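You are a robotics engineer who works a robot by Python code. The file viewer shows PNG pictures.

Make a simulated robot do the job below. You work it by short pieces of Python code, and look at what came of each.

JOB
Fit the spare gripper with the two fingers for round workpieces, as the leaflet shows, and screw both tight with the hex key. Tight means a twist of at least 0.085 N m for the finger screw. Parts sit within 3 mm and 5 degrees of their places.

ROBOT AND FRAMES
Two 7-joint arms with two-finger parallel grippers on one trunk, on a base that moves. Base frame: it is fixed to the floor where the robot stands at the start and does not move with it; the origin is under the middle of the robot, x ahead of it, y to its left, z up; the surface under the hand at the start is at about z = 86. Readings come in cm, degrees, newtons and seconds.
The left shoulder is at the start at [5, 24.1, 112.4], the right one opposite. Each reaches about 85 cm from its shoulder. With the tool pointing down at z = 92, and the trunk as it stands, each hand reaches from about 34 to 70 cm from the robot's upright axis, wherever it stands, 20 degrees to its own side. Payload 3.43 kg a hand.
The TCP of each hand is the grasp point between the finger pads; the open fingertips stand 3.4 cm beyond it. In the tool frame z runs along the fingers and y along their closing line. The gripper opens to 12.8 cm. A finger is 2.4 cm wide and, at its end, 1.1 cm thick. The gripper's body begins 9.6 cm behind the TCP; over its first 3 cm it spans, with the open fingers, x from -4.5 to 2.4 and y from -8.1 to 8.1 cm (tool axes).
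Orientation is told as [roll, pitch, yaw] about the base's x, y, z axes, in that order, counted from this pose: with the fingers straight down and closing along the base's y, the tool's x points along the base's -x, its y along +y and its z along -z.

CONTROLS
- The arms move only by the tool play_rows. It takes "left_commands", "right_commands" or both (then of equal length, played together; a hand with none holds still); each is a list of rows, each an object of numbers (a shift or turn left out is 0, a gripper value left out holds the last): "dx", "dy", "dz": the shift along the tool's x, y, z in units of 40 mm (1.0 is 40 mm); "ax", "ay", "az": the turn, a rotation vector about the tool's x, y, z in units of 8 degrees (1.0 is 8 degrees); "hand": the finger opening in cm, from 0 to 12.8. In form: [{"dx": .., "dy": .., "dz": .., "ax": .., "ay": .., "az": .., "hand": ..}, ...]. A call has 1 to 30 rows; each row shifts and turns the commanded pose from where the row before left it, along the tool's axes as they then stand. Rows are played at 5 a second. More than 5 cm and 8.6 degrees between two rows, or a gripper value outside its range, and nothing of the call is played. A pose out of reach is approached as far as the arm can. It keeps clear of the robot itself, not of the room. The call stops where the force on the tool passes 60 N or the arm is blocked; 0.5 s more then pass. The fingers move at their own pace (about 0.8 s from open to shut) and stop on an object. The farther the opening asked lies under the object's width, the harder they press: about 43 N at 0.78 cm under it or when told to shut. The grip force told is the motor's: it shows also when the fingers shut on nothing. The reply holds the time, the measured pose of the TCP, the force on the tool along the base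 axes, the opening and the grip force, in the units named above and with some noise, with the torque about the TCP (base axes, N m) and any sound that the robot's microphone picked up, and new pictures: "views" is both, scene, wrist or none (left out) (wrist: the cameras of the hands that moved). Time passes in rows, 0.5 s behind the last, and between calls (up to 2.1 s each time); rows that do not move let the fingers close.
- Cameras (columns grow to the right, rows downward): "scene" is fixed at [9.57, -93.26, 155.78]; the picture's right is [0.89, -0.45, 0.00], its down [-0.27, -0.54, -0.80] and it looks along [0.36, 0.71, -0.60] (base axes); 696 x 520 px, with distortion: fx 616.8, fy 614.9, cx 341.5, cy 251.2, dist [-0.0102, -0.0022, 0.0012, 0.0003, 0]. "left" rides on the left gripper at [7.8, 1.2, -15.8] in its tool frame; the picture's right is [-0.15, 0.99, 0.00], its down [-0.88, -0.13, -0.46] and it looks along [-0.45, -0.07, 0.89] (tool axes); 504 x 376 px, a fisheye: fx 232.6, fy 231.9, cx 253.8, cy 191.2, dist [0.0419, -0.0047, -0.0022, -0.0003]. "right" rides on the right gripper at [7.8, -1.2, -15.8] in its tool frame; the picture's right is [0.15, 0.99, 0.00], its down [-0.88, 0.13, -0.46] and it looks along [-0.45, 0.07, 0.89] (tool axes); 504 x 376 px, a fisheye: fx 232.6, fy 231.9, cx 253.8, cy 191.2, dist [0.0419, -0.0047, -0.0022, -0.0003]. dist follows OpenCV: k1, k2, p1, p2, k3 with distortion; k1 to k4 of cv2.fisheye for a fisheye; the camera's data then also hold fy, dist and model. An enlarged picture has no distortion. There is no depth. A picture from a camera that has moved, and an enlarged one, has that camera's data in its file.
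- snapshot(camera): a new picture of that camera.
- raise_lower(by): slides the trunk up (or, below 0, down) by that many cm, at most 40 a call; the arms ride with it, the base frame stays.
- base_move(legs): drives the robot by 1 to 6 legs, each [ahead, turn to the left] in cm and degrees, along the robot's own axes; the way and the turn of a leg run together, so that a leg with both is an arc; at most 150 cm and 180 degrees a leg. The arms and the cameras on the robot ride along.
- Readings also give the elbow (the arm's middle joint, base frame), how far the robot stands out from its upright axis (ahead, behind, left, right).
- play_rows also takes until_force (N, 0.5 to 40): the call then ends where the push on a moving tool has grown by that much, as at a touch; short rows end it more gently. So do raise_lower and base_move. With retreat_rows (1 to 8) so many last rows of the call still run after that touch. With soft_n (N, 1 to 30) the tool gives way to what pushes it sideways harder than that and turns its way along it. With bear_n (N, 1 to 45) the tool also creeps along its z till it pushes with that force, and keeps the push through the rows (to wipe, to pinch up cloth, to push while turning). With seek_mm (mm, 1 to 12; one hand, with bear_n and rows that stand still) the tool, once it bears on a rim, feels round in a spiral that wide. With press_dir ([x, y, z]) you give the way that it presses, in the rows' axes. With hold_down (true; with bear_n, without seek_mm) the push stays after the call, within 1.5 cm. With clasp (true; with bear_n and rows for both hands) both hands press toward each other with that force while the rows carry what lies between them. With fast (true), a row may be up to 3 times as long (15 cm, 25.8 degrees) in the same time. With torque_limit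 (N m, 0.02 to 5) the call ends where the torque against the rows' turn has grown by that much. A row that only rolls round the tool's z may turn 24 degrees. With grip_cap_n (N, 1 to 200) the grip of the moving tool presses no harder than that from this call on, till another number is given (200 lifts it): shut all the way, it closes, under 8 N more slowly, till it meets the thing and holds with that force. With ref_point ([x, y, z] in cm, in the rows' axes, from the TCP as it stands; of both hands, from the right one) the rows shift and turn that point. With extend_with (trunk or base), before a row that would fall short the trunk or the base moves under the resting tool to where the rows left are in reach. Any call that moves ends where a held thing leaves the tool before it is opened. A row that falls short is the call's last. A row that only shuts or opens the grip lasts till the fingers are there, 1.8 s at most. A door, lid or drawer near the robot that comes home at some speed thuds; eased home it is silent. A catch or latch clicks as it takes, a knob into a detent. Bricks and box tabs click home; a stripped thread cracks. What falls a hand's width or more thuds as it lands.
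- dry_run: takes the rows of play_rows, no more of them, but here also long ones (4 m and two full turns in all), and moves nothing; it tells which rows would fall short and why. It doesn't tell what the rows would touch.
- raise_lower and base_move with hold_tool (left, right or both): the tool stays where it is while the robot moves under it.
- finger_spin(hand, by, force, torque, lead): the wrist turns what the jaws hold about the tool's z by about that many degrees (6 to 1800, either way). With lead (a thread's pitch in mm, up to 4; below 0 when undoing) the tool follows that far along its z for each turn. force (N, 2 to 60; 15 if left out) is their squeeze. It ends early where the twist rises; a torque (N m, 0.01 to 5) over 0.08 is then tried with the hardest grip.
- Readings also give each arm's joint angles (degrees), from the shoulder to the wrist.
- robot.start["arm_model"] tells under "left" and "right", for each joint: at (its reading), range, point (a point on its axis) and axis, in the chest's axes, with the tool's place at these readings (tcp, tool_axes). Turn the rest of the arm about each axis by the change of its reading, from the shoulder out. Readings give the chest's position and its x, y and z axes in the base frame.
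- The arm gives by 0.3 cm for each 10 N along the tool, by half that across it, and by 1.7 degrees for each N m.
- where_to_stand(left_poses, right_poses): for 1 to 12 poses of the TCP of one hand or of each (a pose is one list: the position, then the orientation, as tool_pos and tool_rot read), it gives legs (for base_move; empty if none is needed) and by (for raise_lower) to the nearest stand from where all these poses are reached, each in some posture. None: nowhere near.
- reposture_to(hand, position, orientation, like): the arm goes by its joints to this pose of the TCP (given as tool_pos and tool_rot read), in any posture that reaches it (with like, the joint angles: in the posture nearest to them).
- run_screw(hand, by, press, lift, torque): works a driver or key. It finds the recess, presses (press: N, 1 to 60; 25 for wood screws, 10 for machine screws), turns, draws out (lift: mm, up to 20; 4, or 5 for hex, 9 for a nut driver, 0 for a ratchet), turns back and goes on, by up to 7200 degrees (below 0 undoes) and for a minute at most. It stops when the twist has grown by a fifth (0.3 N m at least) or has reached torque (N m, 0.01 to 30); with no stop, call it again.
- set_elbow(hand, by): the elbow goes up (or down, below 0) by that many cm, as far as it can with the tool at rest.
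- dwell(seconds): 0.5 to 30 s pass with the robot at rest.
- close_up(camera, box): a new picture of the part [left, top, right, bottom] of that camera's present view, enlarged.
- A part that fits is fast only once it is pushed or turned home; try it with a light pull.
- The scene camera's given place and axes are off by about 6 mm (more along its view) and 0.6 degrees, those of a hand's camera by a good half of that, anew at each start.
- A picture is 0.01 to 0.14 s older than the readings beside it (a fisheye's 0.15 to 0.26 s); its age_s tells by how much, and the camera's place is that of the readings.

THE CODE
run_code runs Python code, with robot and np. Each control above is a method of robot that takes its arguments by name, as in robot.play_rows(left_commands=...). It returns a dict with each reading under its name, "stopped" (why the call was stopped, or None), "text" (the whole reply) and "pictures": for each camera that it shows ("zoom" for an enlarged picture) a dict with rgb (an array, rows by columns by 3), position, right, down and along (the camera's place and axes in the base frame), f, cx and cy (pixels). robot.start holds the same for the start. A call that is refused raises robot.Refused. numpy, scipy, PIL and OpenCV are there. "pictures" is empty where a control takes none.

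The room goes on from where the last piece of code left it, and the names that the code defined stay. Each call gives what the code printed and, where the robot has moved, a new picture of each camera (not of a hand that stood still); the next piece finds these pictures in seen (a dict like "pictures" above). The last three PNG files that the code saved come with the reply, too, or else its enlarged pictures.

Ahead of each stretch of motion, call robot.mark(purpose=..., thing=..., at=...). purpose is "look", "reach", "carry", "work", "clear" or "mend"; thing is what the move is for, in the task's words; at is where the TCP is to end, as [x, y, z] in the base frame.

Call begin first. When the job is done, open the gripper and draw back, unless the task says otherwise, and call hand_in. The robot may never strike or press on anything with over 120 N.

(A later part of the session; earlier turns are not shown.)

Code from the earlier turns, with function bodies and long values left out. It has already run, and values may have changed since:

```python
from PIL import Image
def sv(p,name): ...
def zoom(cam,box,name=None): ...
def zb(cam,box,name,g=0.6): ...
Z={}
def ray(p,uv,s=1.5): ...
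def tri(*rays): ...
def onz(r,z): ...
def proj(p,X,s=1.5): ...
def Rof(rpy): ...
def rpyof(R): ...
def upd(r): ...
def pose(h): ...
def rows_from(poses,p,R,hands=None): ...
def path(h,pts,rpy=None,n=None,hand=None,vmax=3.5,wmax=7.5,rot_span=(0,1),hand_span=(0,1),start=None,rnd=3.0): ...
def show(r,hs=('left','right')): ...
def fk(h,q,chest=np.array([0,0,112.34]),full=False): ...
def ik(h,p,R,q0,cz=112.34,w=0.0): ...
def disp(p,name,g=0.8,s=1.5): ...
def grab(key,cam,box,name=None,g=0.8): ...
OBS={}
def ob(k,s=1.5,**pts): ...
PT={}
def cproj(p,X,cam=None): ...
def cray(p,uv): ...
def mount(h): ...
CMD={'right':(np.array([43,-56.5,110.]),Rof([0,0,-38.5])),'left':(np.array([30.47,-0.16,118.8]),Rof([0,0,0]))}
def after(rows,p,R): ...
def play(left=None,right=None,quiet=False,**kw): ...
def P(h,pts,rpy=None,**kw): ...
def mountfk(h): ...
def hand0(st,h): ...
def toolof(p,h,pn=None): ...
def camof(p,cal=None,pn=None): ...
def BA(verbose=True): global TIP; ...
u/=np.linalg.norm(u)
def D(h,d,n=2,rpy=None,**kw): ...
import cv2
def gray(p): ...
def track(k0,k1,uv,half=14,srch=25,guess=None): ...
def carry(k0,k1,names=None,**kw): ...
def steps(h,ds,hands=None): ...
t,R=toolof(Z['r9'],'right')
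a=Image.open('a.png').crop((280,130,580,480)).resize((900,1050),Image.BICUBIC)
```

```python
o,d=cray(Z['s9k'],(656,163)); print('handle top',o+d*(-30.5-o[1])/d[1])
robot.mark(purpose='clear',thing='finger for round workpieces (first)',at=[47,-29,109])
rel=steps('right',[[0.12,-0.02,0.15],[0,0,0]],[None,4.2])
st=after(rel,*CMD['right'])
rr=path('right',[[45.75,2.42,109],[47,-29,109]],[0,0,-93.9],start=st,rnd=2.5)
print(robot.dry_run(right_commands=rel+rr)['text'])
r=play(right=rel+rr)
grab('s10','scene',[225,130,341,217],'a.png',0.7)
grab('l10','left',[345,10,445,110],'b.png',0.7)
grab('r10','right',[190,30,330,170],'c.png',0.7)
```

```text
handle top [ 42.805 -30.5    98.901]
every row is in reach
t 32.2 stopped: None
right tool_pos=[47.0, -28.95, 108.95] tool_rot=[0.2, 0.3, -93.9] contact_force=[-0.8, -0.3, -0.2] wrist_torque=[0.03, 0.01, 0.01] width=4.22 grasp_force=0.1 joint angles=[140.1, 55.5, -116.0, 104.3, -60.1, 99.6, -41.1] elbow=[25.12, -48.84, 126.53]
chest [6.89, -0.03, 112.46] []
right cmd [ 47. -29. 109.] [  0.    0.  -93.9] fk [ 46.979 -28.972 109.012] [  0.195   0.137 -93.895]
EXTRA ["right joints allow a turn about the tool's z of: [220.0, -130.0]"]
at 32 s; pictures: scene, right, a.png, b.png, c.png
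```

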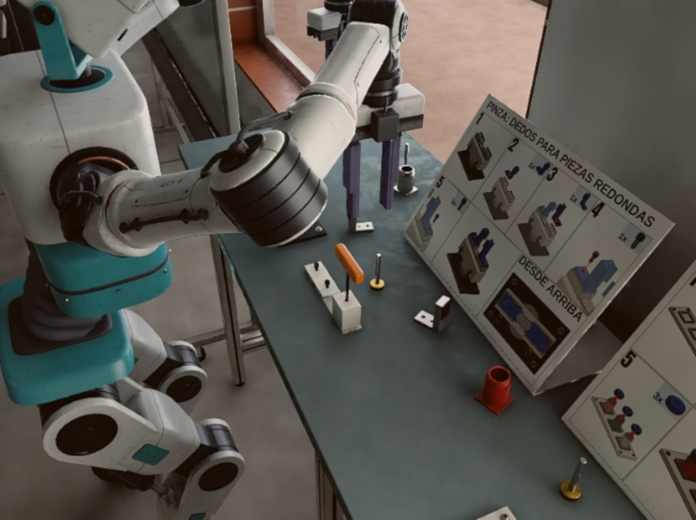

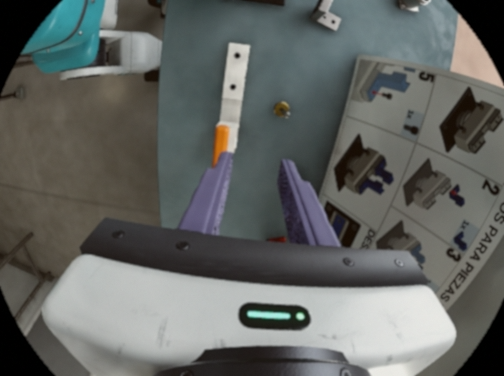

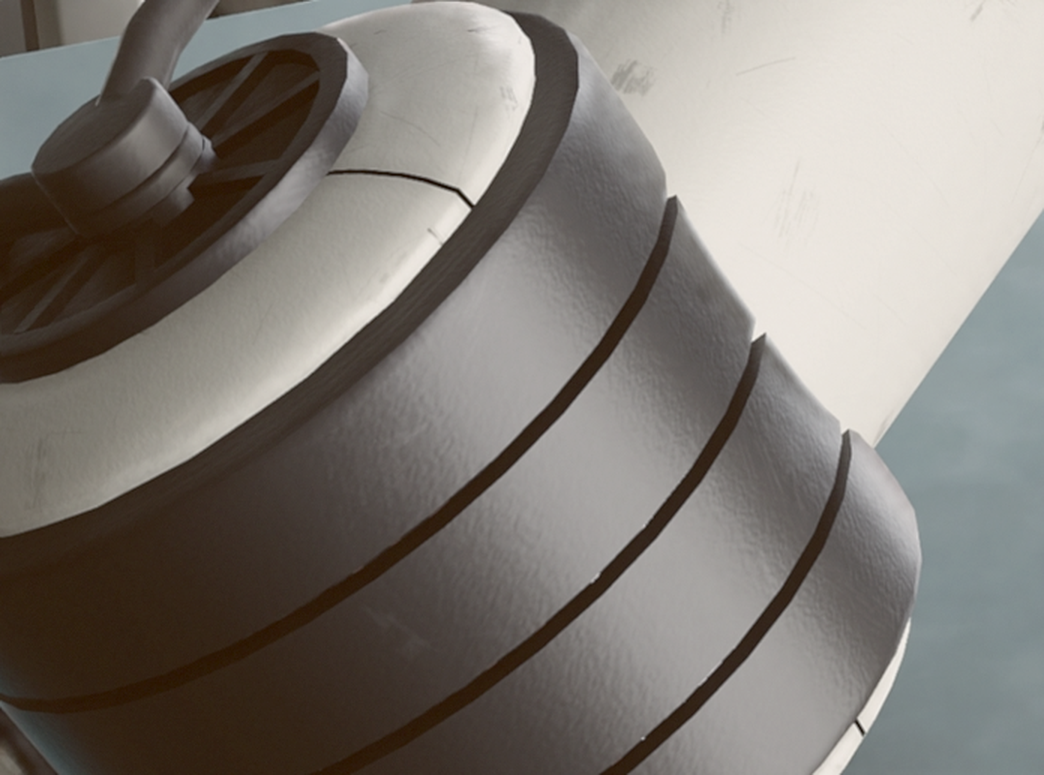

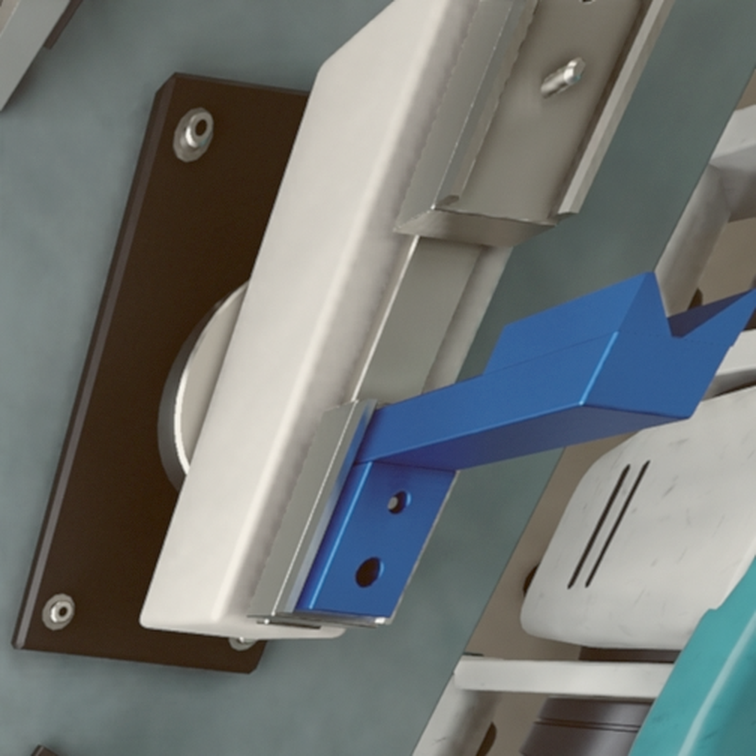

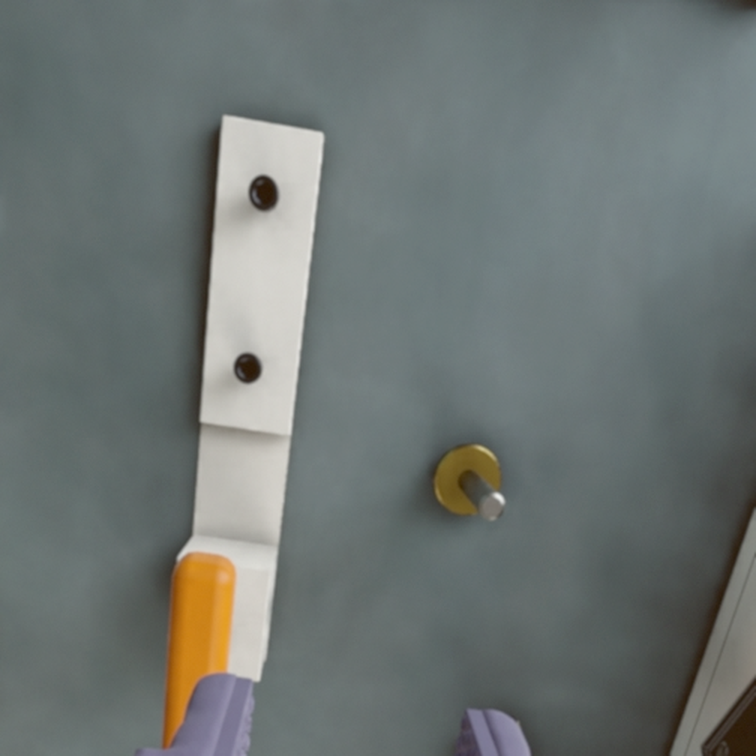

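```python
ob('r10',scr1=(264,190.5),scr2=(247,367.5),c1=(224,115),rod=(491,507))
ll=P('left',[[56,-2.46,106],[45.49,-2.46,105],[45.49,-2.46,102.6]],[0,0,86.2],rot_span=(0,0.7),rnd=5)
d=robot.dry_run(left_commands=ll)['text']; print(len(ll),d)
if 'every row' in d:
    robot.mark(purpose='carry',thing='finger for round workpieces (second)',at=[45.49,-2.46,101.6])
    r=play(left=ll)
    grab('l11','left',[192,78,302,188],'a.png',0.7)
    grab('l11b','left',[205,160,305,260],'b.png',0.7)
```

```text
13 every row is in reach
t 35.2 stopped: None
left tool_pos=[45.38, -2.6, 102.64] tool_rot=[0.1, 0.3, 86.2] contact_force=[0.6, -0.4, -0.7] wrist_torque=[-0.02, 0.03, 0.0] width=2.34 grasp_force=34.2 joint angles=[123.6, 7.9, -102.6, 93.0, -56.7, 82.0, -14.9] elbow=[38.06, 26.61, 129.2]
chest [6.89, -0.02, 112.41] []
left cmd [ 45.49  -2.46 102.6 ] [ 0.   0.  86.2] fk [ 45.342  -2.584 102.585] [ 0.094  0.213 86.112]
EXTRA ["left joints allow a turn about the tool's z of: [160.0, -230.0]"]
at 35 s; pictures: scene, left, a.png, b.png
```

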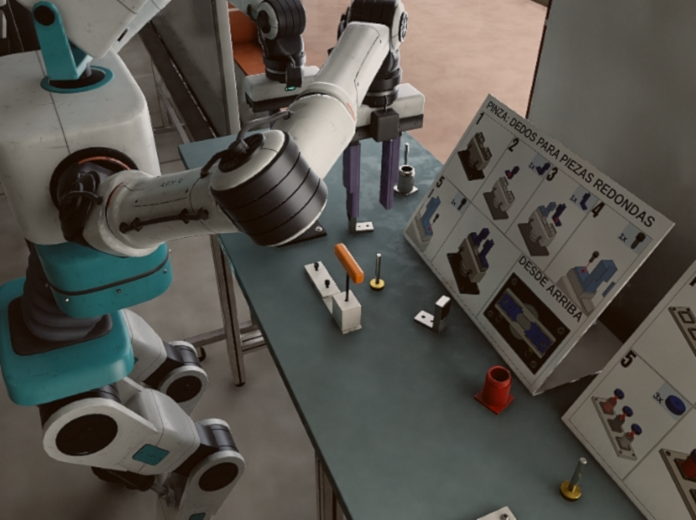

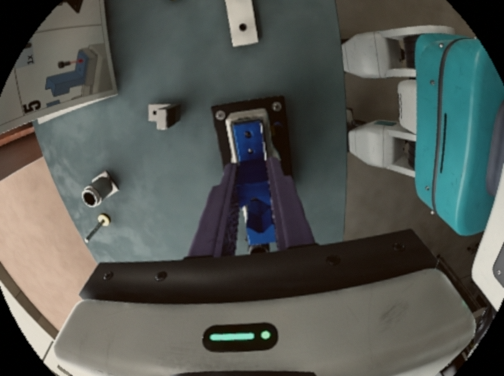

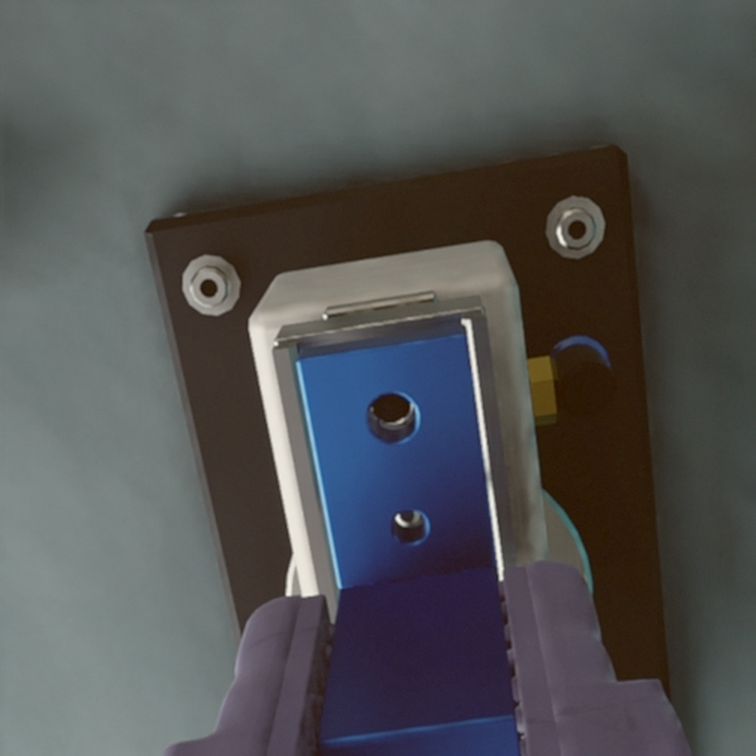

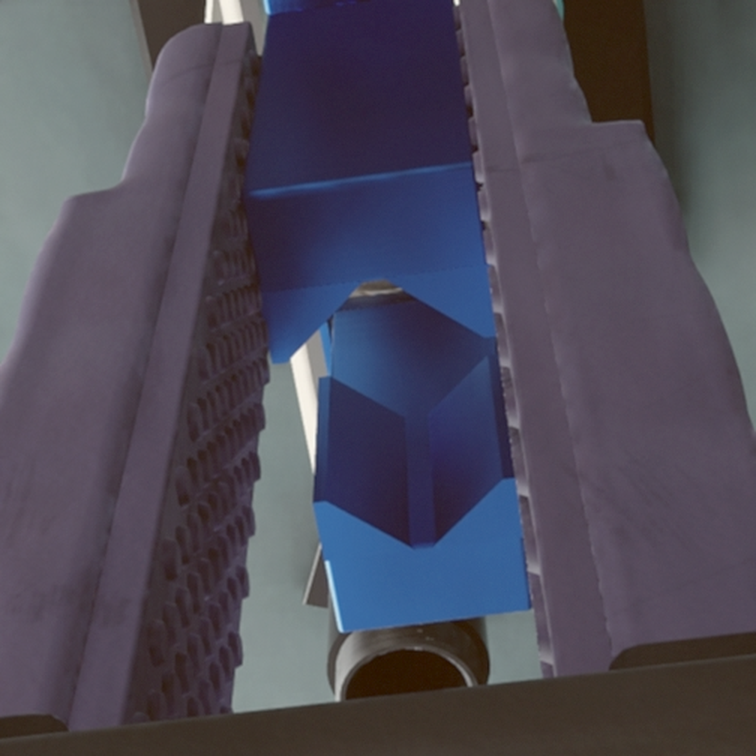

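```python
grab('l11c','left',[200,0,284,84],'a.png',0.7)
print('scr1',cproj(Z['l11c'],PT['scr1']),'c1',cproj(Z['l11c'],PT['c1']))
ob('l11',Hl_h1=(393.5,417),Hl_h2=(410,527),bolt3=(208,288),bolt2=(577,230),Hl_f2=(298,361),Hl_f1=(466,334))
BA(['holeL','holeR','Hl_h1','Hl_h2'])
t,R=toolof(Z['l11'],'left'); print(t,rpyof(R))
print('h1',t+R@PT['Hl_h1']-PT['holeR'],'h2',t+R@PT['Hl_h2']-(PT['holeR']+1.6*u))
print(cproj(Z['l11'],PT['holeR']),cproj(Z['l11'],PT['pinR']))
def crop(k,c,w,name,g=0.6,S=6):
    a=(255*(Z[k]['rgb']/255.)**g).astype(np.uint8)
    im=Image.fromarray(a).resize((int(a.shape[1]*1.5),int(a.shape[0]*1.5)),Image.LANCZOS).crop((c[0]-w,c[1]-w,c[0]+w,c[1]+w)).resize((2*w*S,2*w*S),Image.BICUBIC); im.save(name)
crop('l11',(400,470),90,'b.png',S=5)
```

```text
scr1 [390.41  303.768] c1 [490.749 442.007]
resid r1_key ah1 [-3.253  0.914]
resid l4_key c1 [-1.381  2.8  ]
rms 0.6995235199067724 tip [ 1.172  0.093  3.408 -0.011]
scene [-0.834  0.379 -0.107 -0.386  0.037 -1.039 -0.095]
left [ 0.014 -0.032 -0.116 -0.03  -0.053  0.017  0.056]
right [-0.087  0.124  0.104 -0.182  0.36  -0.249 -0.225]
('left', 35.2) [ 0.002 -0.011  0.021  0.014 -0.    -0.015]
holeL [46.014  5.535 96.112] [0.027 0.029 0.064]
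holeR [45.278 -5.627 96.11 ] [0.02  0.022 0.063]
Hl_h1 [3.182 0.    4.696] [0.026 0.017 0.088]
Hl_h2 [ 1.56  -0.005  4.721] [0.03  0.017 0.089]
[ 45.331  -2.622 102.603] [ 0.086  0.254 86.176]
h1 [-0.168 -0.19   1.812] h2 [-0.161 -0.169  1.779]
[388.068 404.9  ] [403.674 514.91 ]
at 35 s; pictures: a.png, b.png
```

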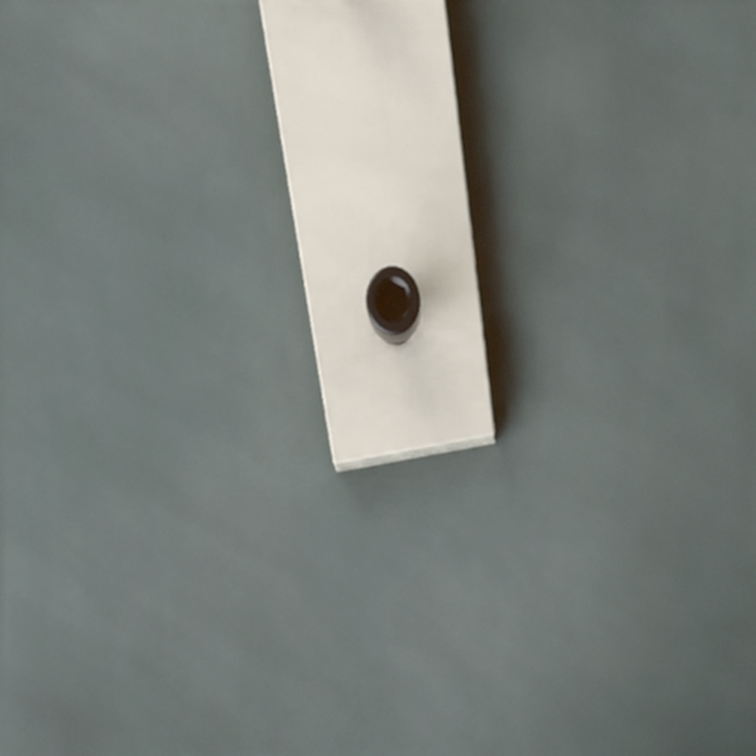

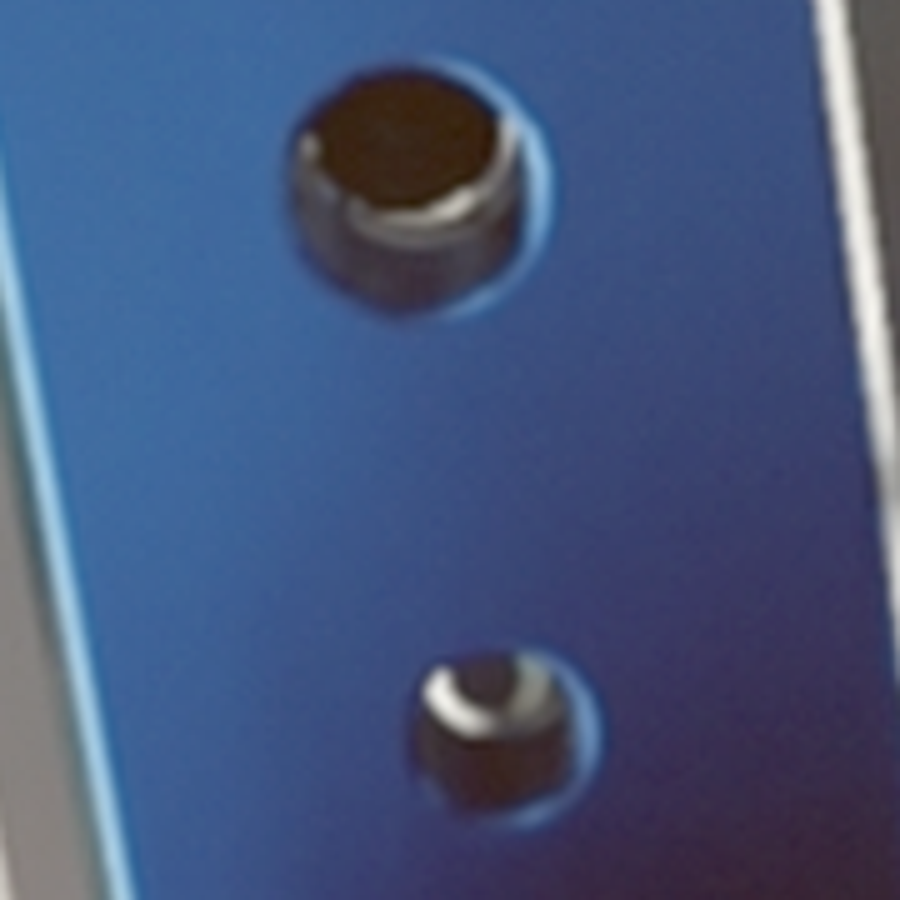

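```python
ob('l11',holeR=(391.7,404.5),pinR=(407.5,515.3)); ob('l11c',scr1=(393,300),c1=(494,437))
BA(['holeR'])
t,R=toolof(Z['l11'],'left')
e=((t+R@PT['Hl_h1']-PT['holeR'])+(t+R@PT['Hl_h2']-(PT['holeR']+1.6*u)))/2; print(e)
r=play(left=D('left',[-e[0],-e[1],-0.38]))
grab('l12','left',[192,78,302,188],'a.png',0.7); grab('l12c','left',[200,0,284,84])
crop('l12',(400,470),90,'b.png',S=5)
carry('l11','l12',['bolt2','bolt3']);carry('l11c','l12c')
BA(['holeR'])
t,R=toolof(Z['l12'],'left'); print(t,rpyof(R))
print('h1',t+R@PT['Hl_h1']-PT['holeR'],'h2',t+R@PT['Hl_h2']-(PT['holeR']+1.6*u))
print(cproj(Z['l12'],PT['holeR']),cproj(Z['l12'],PT['pinR']))
```

```text
resid r1_key ah1 [-3.239  0.909]
resid l4_key c1 [-1.884  2.782]
rms 0.6990156503625407 tip [ 1.172  0.091  3.407 -0.009]
scene [-0.828  0.39  -0.12  -0.407  0.046 -1.033 -0.105]
left [ 0.001  0.026 -0.099 -0.056 -0.06   0.038  0.016]
right [-0.101  0.123  0.109 -0.184  0.354 -0.249 -0.227]
('left', 35.2) [ 0.032  0.033  0.007  0.058 -0.003 -0.044]
holeR [45.27  -5.627 96.113] [0.02  0.021 0.063]
[-0.114 -0.181  1.765]
t 35.8 stopped: None
left tool_pos=[45.54, -2.32, 102.03] tool_rot=[0.1, 0.3, 86.2] contact_force=[0.0, -0.1, -0.8] wrist_torque=[0.07, -0.01, 0.03] width=2.34 grasp_force=33.4 joint angles=[123.2, 8.3, -103.0, 93.5, -57.2, 81.6, -14.9] elbow=[38.39, 26.79, 129.04]
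chest [6.89, -0.02, 112.41] []
left cmd [ 45.604  -2.279 102.22 ] [ 0.   0.  86.2] fk [ 45.488  -2.299 102.124] [ 0.102  0.146 86.179]
EXTRA ["left joints allow a turn about the tool's z of: [160.0, -230.0]"]
l12 bolt3 [209.7 279.1] 0.98
l12 bolt2 [584.2 220.7] 0.98
l12c scr1 [397.5 277.5] 0.98
l12c c1 [499.7 419.2] 1.0
resid r1_key ah1 [-3.206  0.904]
resid l4_key c1 [-1.688  2.723]
rms 0.6925767281470758 tip [ 1.172  0.093  3.408 -0.007]
scene [-0.833  0.389 -0.111 -0.412  0.034 -1.047 -0.1  ]
left [ 0.009  0.013 -0.1   -0.053 -0.059  0.024  0.028]
right [-0.09   0.117  0.111 -0.181  0.356 -0.257 -0.216]
('left', 35.8) [-0.047 -0.009  0.035  0.015 -0.063  0.027]
holeR [45.267 -5.622 96.115] [0.019 0.021 0.063]
[ 45.486  -2.402 102.093] [ 0.092  0.27  86.224]
h1 [0.004 0.017 1.304] h2 [0.009 0.038 1.271]
[395.353 396.331] [411.18  509.436]
at 36 s; pictures: scene, left, a.png, b.png
```

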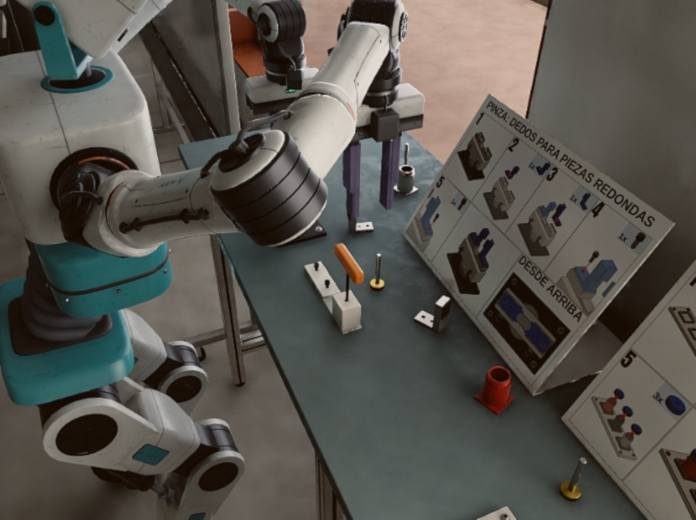

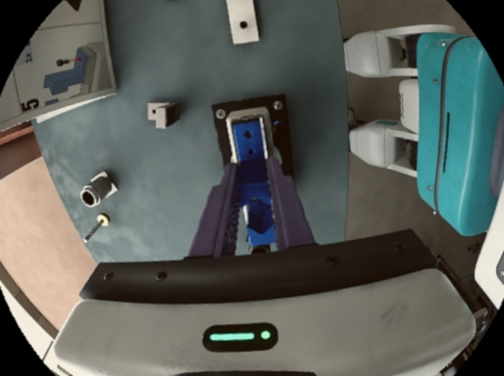

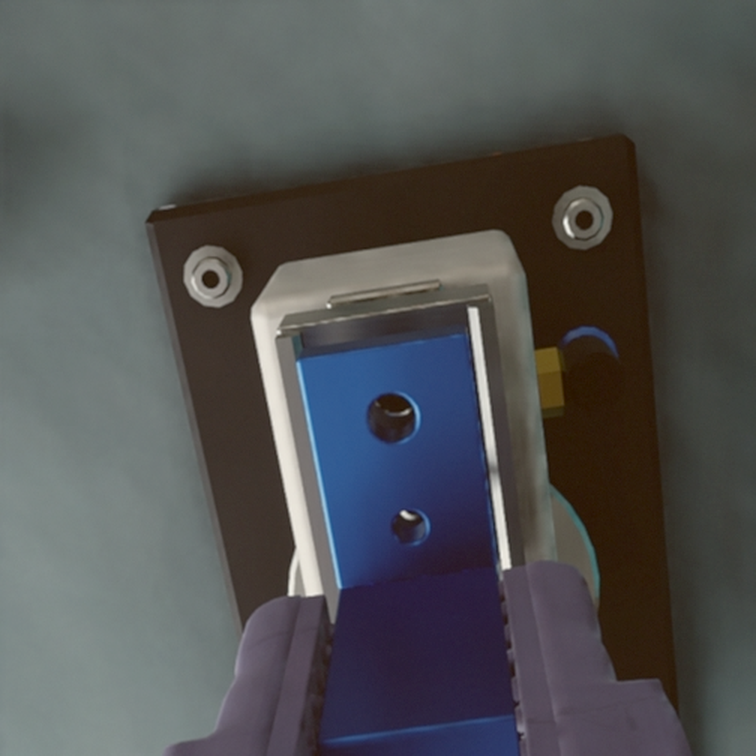

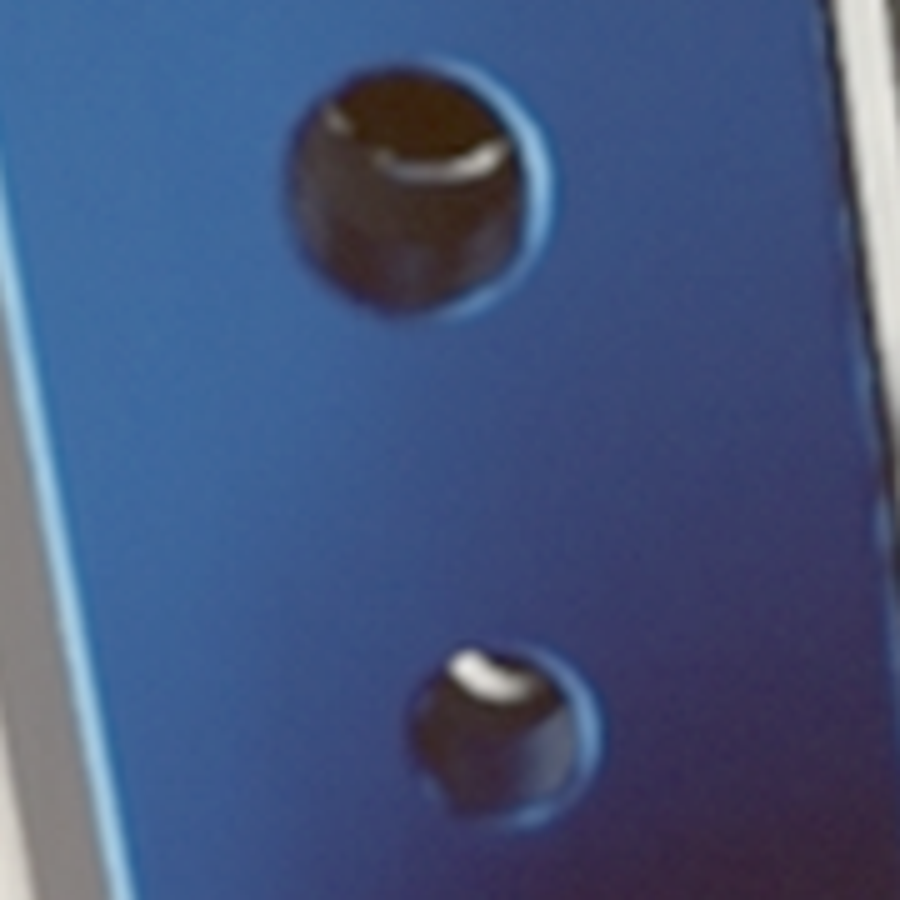

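```python
r=play(left=steps('left',[[0,-0.015,-0.13]]+[[0,0,-0.13]]*4+[[0,0,0]]*2),until_force=8)
grab('l13','left',[192,78,302,188],'a.png',0.7); grab('l13c','left',[200,0,284,84])
carry('l12','l13',['bolt2','bolt3']);carry('l12c','l13c'); carry('l11','l13',['Hl_f1','Hl_f2'][1:],half=6,srch=4)
OBS.pop(('l13','Hl_f2'),None)
BA(['holeR'])
t,R=toolof(Z['l13'],'left'); print(t,rpyof(R))
print('h1',t+R@PT['Hl_h1']-PT['holeR'],'h2',t+R@PT['Hl_h2']-(PT['holeR']+1.6*u))
```

```text
t 37.4 stopped: None
left tool_pos=[45.5, -2.33, 101.59] tool_rot=[0.3, 0.3, 86.2] contact_force=[-3.4, -0.4, 1.4] wrist_torque=[-0.02, 0.15, -0.01] width=2.34 grasp_force=33.9 joint angles=[122.6, 8.3, -103.3, 93.6, -57.5, 81.1, -15.0] elbow=[38.32, 26.53, 128.55]
chest [6.85, -0.03, 112.41] []
left cmd [ 45.604  -2.294 101.57 ] [ 0.   0.  86.2] fk [ 45.55   -2.324 101.604] [ 0.37   0.299 86.116]
EXTRA ['left_mean force: [-2.83, -0.59, 0.41]', 'right_mean force: [-0.07, -0.12, 0.76]', "left joints allow a turn about the tool's z of: [160.0, -230.0]"]
l13 bolt3 [203.5 284.4] 0.96
l13 bolt2 [585.6 224.5] 0.97
l13c scr1 [394.7 266.4] 0.96
l13c c1 [498.5 412.5] 1.0
l13 Hl_f2 [298.1 360.8] 0.96
resid r1_key ah1 [-3.224  0.911]
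resid l4_key c1 [-1.81   2.697]
rms 0.6908780120109624 tip [ 1.172  0.093  3.407 -0.005]
scene [-0.832  0.385 -0.104 -0.411  0.032 -1.058 -0.092]
left [ 0.014  0.021 -0.103 -0.057 -0.06   0.032  0.007]
right [-0.084  0.113  0.108 -0.18   0.357 -0.258 -0.224]
('left', 37.4) [-0.002 -0.023  0.053  0.042 -0.028 -0.05 ]
holeR [45.263 -5.617 96.12 ] [0.019 0.02  0.063]
[ 45.5    -2.387 101.552] [ 0.301  0.296 86.21 ]
h1 [0.006 0.024 0.761] h2 [0.011 0.044 0.728]
at 37 s; pictures: scene, left, a.png
```

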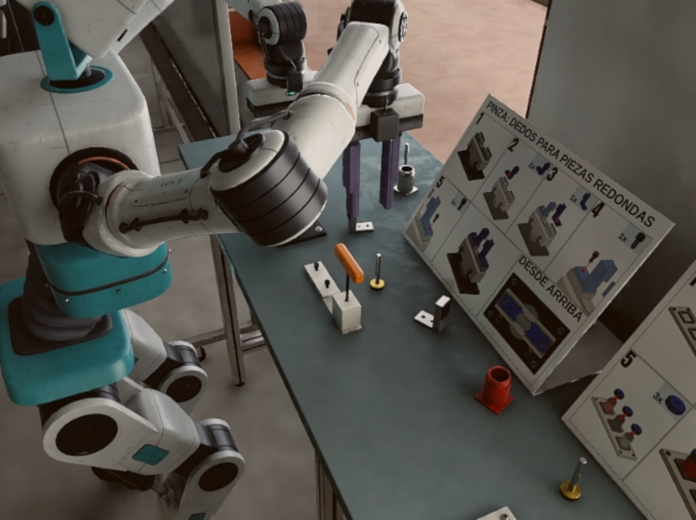

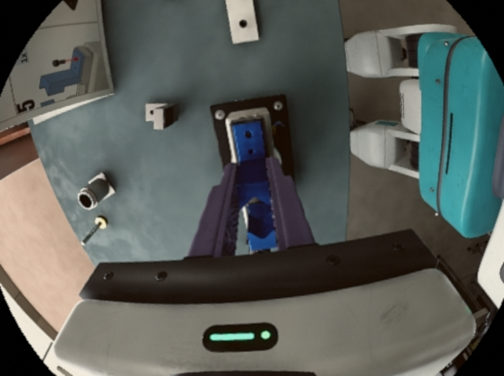

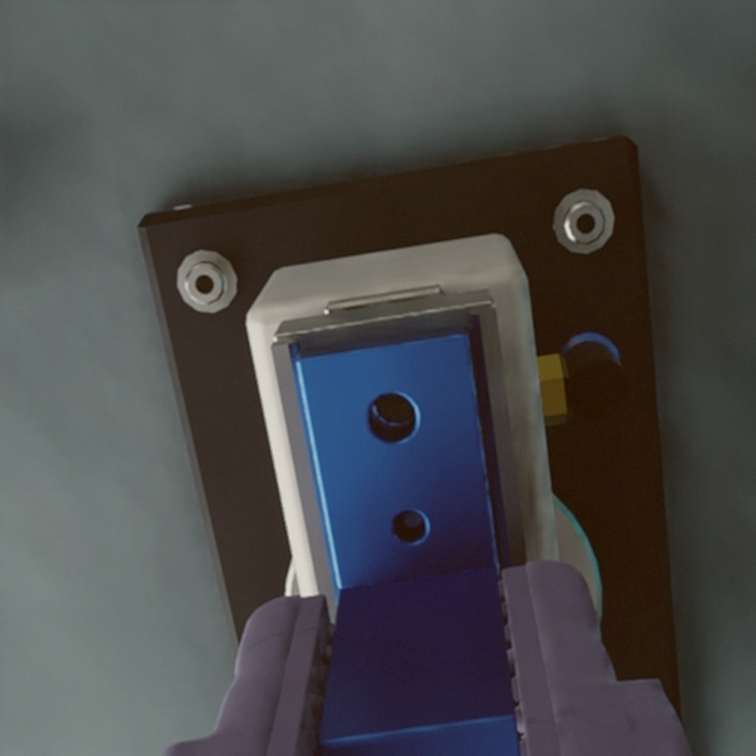

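```python
r=play(left=steps('left',[[-0.06,-0.02,-0.08],[-0.02,0,-0.1]]+[[0,0,0]]*2),until_force=8)
grab('l14','left',[192,78,302,188],'a.png',0.7); grab('l14c','left',[200,0,284,84])
carry('l13','l14',['bolt2','bolt3']);carry('l13c','l14c')
BA(['holeR'])
t,R=toolof(Z['l14'],'left'); print(t,rpyof(R))
print('h1',t+R@PT['Hl_h1']-PT['holeR'],'h2',t+R@PT['Hl_h2']-(PT['holeR']+1.6*u))
crop('l14',(400,470),90,'b.png',0.45,S=5)
```

```text
t 38.4 stopped: None
left tool_pos=[45.47, -2.34, 101.57] tool_rot=[0.1, 0.1, 86.2] contact_force=[-1.9, 0.3, 4.7] wrist_torque=[0.03, 0.02, -0.01] width=2.34 grasp_force=33.1 joint angles=[122.7, 8.3, -103.3, 93.9, -57.8, 81.0, -14.6] elbow=[38.32, 26.53, 128.55]
chest [6.85, -0.02, 112.41] []
left cmd [ 45.524  -2.314 101.39 ] [ 0.   0.  86.2] fk [ 45.537  -2.303 101.578] [ 0.038  0.168 86.218]
EXTRA ['left_mean force: [-1.26, 0.55, 4.41]', 'right_mean force: [0.04, -0.22, -0.2]', "left joints allow a turn about the tool's z of: [160.0, -230.0]"]
l14 bolt3 [206.  283.7] 0.96
l14 bolt2 [588.6 224.3] 0.99
l14c scr1 [397.6 263.9] 0.98
l14c c1 [502.1 410.8] 0.99
resid r1_key ah1 [-3.247  0.923]
resid l4_key c1 [-1.855  2.65 ]
rms 0.6883199317619981 tip [ 1.172  0.093  3.408 -0.003]
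scene [-0.832  0.382 -0.097 -0.411  0.027 -1.067 -0.087]
left [ 0.017  0.023 -0.103 -0.06  -0.061  0.036 -0.009]
right [-0.078  0.11   0.107 -0.179  0.357 -0.261 -0.231]
('left', 38.4) [-0.016 -0.024  0.041  0.041 -0.054 -0.043]
holeR [45.259 -5.612 96.126] [0.018 0.02  0.063]
[ 45.475  -2.407 101.536] [ 0.033  0.148 86.25 ]
h1 [0.01  0.006 0.736] h2 [0.015 0.025 0.707]
at 38 s; pictures: scene, a.png, b.png
```

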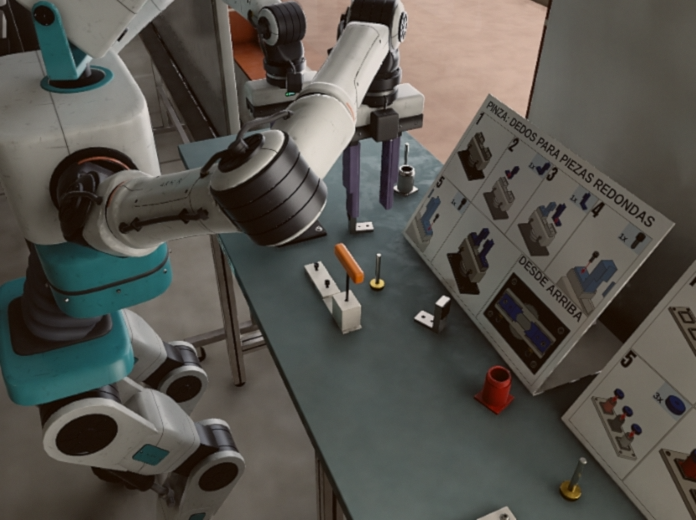

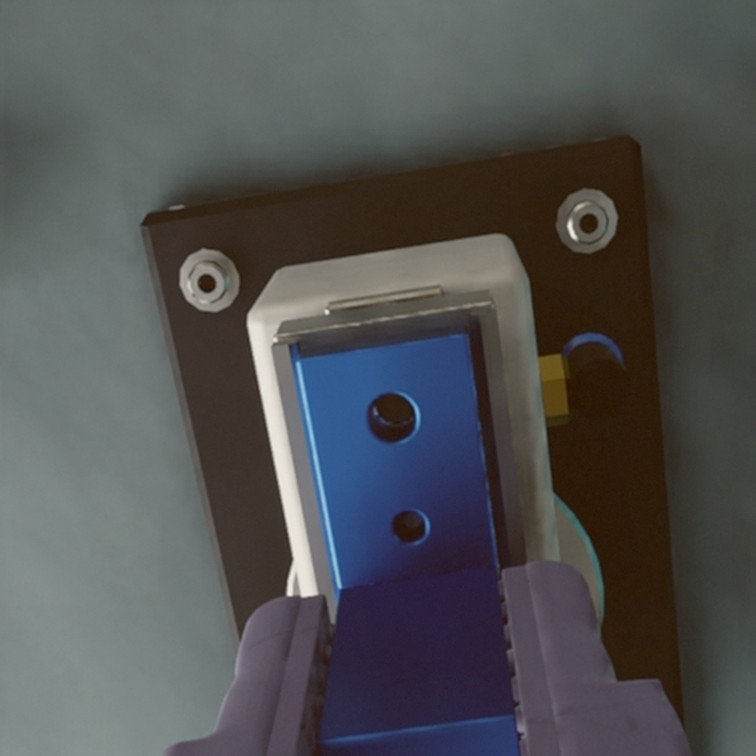

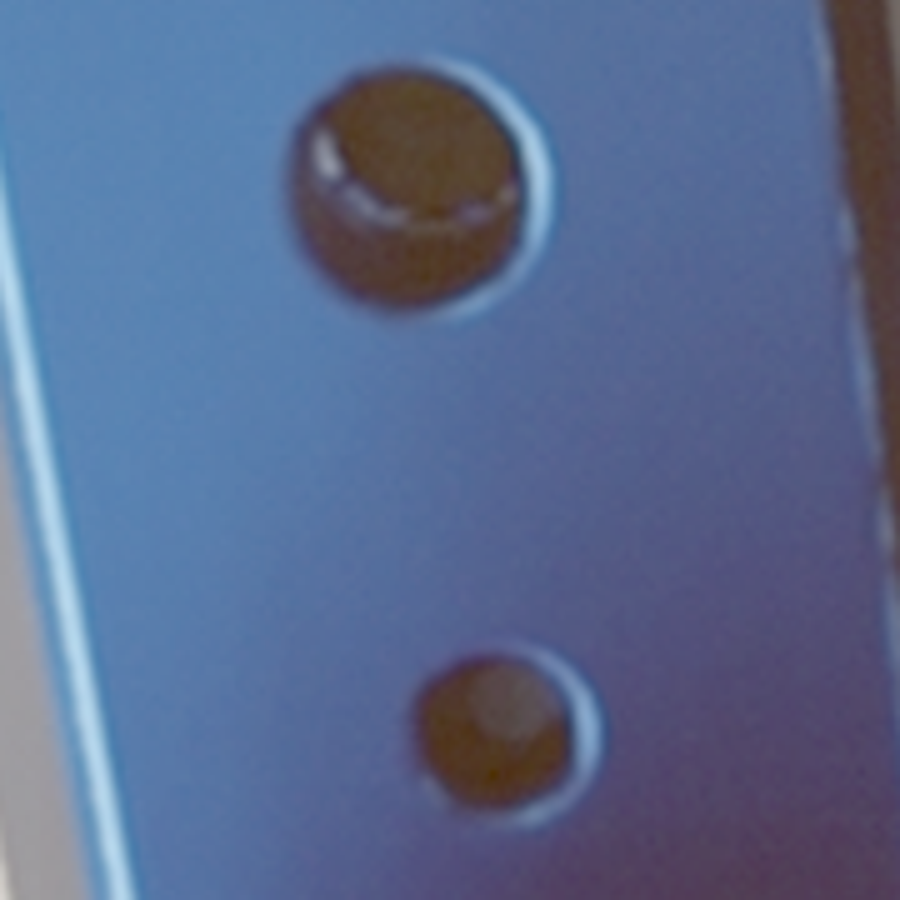

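```python
robot.mark(purpose='clear',thing='finger for round workpieces (second)',at=[65,17,106])
rel=steps('left',[[-0.04,0,0.14],[0,0,0]],[None,4.2])
st=after(rel,*CMD['left'])
ll=rel+path('left',[[45.49,-2.33,108.5],[65,17,106]],[0,0,118],start=st,rnd=2.5,rot_span=(0.25,1))
d=robot.dry_run(left_commands=ll)['text']; print(len(ll),d)
r=play(left=ll)
print(PT['scr1'],PT['scr2'])
robot.mark(purpose='reach',thing='finger screw (first)',at=[43.51,-17.42,90.6])
rr=P('right',[[43.51,-17.42,106],[43.51,-17.42,92.6]],[0,0,-93.9],hand=2.6,rnd=4)
d=robot.dry_run(right_commands=rr)['text']; print(len(rr),d)
if 'every row' in d:
    r=play(right=rr)
    grab('r15','right',[215,115,299,199],'a.png',0.7)
    grab('s15','scene',[255,205,371,292],'b.png',0.7)
    c=cproj(Z['l14'],PT['holeR'])
```

```text
15 every row is in reach
t 42.3 stopped: None
left tool_pos=[64.82, 16.91, 106.04] tool_rot=[0.1, 0.2, 118.1] contact_force=[0.6, -0.1, 0.1] wrist_torque=[-0.02, -0.01, -0.02] width=4.22 grasp_force=0.0 joint angles=[117.5, 17.8, -111.1, 54.4, -61.8, 95.7, -28.7] elbow=[39.2, 31.82, 125.51]
chest [7.07, -0.03, 112.31] []
left cmd [ 65.  17. 106.] [  0.   0. 118.] fk [ 64.909  16.948 105.99 ] [  0.077   0.304 118.098]
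EXTRA ["left joints allow a turn about the tool's z of: [140.0, -210.0]"]
[ 43.488 -17.413  88.14 ] [ 43.152 -22.424  88.147]
10 every row is in reach
t 44.6 stopped: None
right tool_pos=[43.6, -17.3, 92.51] tool_rot=[0.2, -0.2, -93.9] contact_force=[-0.3, 1.1, 0.2] wrist_torque=[0.01, -0.01, -0.02] width=2.64 grasp_force=0.1 joint angles=[125.1, 41.9, -122.5, 123.5, -72.2, 70.7, -14.9] elbow=[32.53, -43.5, 125.42]
chest [6.98, 0.04, 112.5] []
right cmd [ 43.51 -17.42  92.6 ] [  0.    0.  -93.9] fk [ 43.555 -17.255  92.538] [  0.24   -0.208 -93.919]
EXTRA ["right joints allow a turn about the tool's z of: [200.0, -160.0]"]
at 45 s; pictures: scene, right, left, a.png, b.png
```

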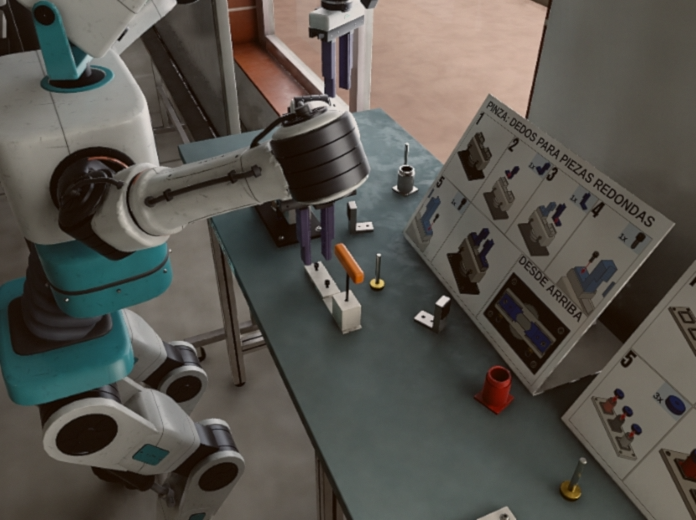

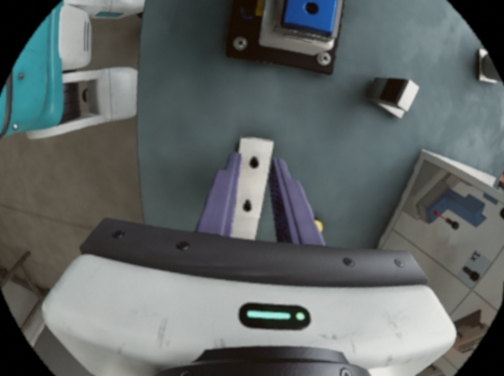

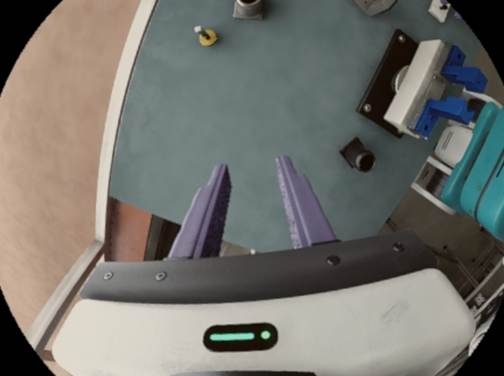

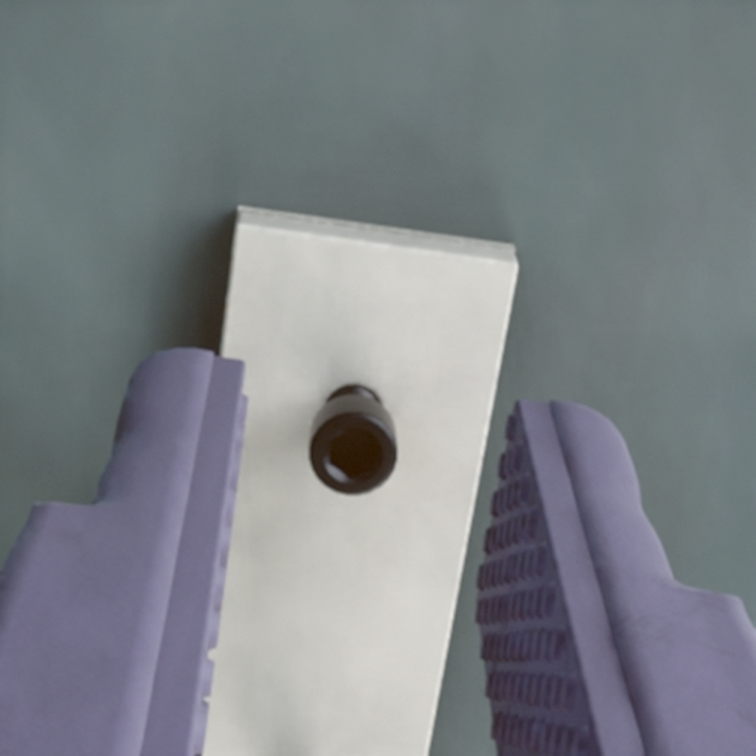

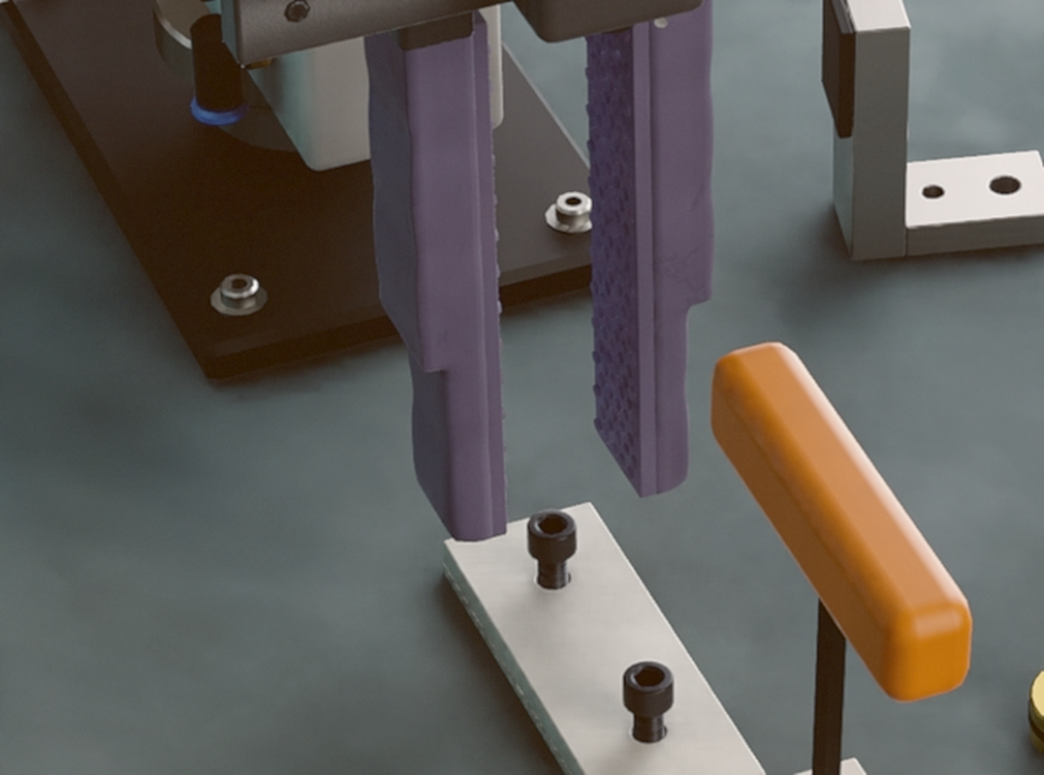

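```python
grab('r15b','right',[228,0,348,120],'a.png',0.6)
grab('l15','left',[385,35,495,145],'b.png',0.6)
ob('r15',scr1=(353,453),c1=(238,222),Tr_pm=(244,361,2),Tr_pp=(519,400,2))
ob('s15',scr1=(552,523),scr2=(647.5,675),Tr_mp=(641,497,2),Tr_mm=(505,535,2),bolt2=(239,283),bolt3=(573,201))
BA(['scr1','scr2'])
t,R=toolof(Z['r15'],'right'); print(t,rpyof(R),R.T@(PT['scr1']-t))
print([cproj(Z['r15b'],PT[n]) for n in('bolt2','bolt3')],cproj(Z['r15b'],PT['holeR']+[0,0,.78]))
print([cproj(Z['l15'],PT[n]+[0,0,.78]) for n in('holeL','holeR')])
```

```text
resid r1_key ah1 [-3.37   0.933]
resid l4_key c1 [-1.908  2.625]
resid r15 scr1 [0.352 2.709]
rms 0.7095985065283245 tip [ 1.171  0.099  3.408 -0.01 ]
scene [-0.829  0.368 -0.09  -0.388  0.019 -1.069 -0.091]
left [ 0.002  0.032 -0.099 -0.061 -0.059  0.036 -0.036]
right [-0.057  0.111  0.106 -0.176  0.376 -0.277 -0.22 ]
('right', 44.6) [ 0.001 -0.016 -0.022  0.012 -0.046  0.013]
scr1 [ 43.487 -17.396  88.131] [0.019 0.021 0.059]
scr2 [ 43.154 -22.408  88.142] [0.023 0.026 0.061]
[ 43.582 -17.331  92.533] [  0.235  -0.199 -93.931] [-0.056 -0.108  4.402]
[array([122.141, 361.252]), array([520.189, 431.321])] [488.056 101.28 ]
[array([268.534, 709.5  ]), array([446.22 , 489.372])]
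at 45 s; pictures: a.png, b.png
```

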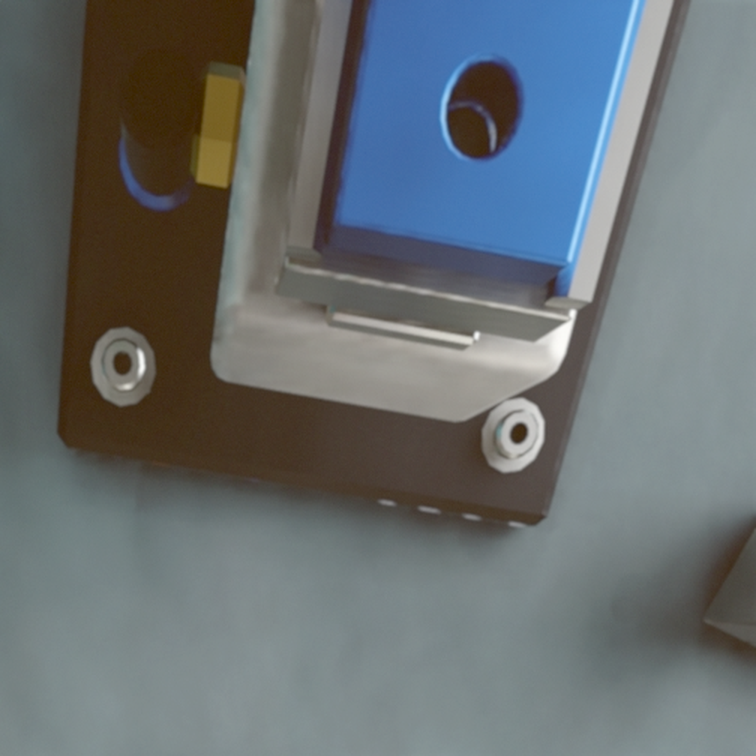

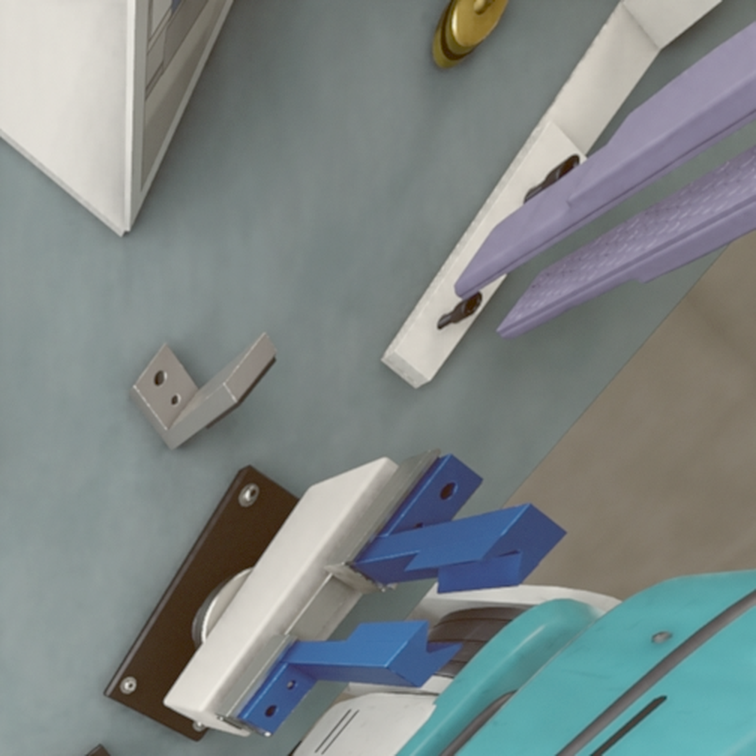

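```python
ob('r15b',bolt2=(122,362),bolt3=(520,432),fR=(481.5,107.5)); ob('l15',bolt3=(251,492.5),bolt4=(130,685),g1h1=(160,378),g1h2=(176,399.5),fR=(447.5,490.5),fL=(270.5,710.5),scr1=(474,302,1.5))
carry('l9','l10',['bolt3','bolt4','pinR']); w,sc=track('l9','l10',OBS[('l9','Hr_h1')]); ob('l10',fL=tuple(w))
p0,Rc=CMD['right']
tg=p0+Rc@np.array([-0.06,-0.10,0])+[0,0,-1.88]
r=play(right=P('right',[tg],n=3)+[{'hand':0.0}],grip_cap_n=20)
grab('r16','right',[215,125,299,209],'a.png',0.6)
grab('s16','scene',[255,205,371,292],'b.png',0.6)
```

```text
l10 bolt3 [201.2 127.6] 0.98
l10 bolt4 [ 62.6 610.4] 0.98
l10 pinR [575.1  69.6] 0.98
t 47.0 stopped: None
right tool_pos=[43.4, -17.46, 90.58] tool_rot=[-0.1, -0.1, -93.9] contact_force=[0.5, 0.5, -0.3] wrist_torque=[-0.03, -0.02, 0.01] width=0.86 grasp_force=30.9 joint angles=[122.8, 41.9, -123.7, 123.9, -74.8, 68.9, -14.2] elbow=[32.99, -43.45, 124.79]
chest [6.98, 0.05, 112.5] []
right cmd [ 43.406 -17.473  90.72 ] [  0.    0.  -93.9] fk [ 43.412 -17.384  90.685] [ -0.149  -0.106 -93.851]
EXTRA ["right joints allow a turn about the tool's z of: [190.0, -160.0]"]
at 47 s; pictures: scene, right, a.png, b.png
```

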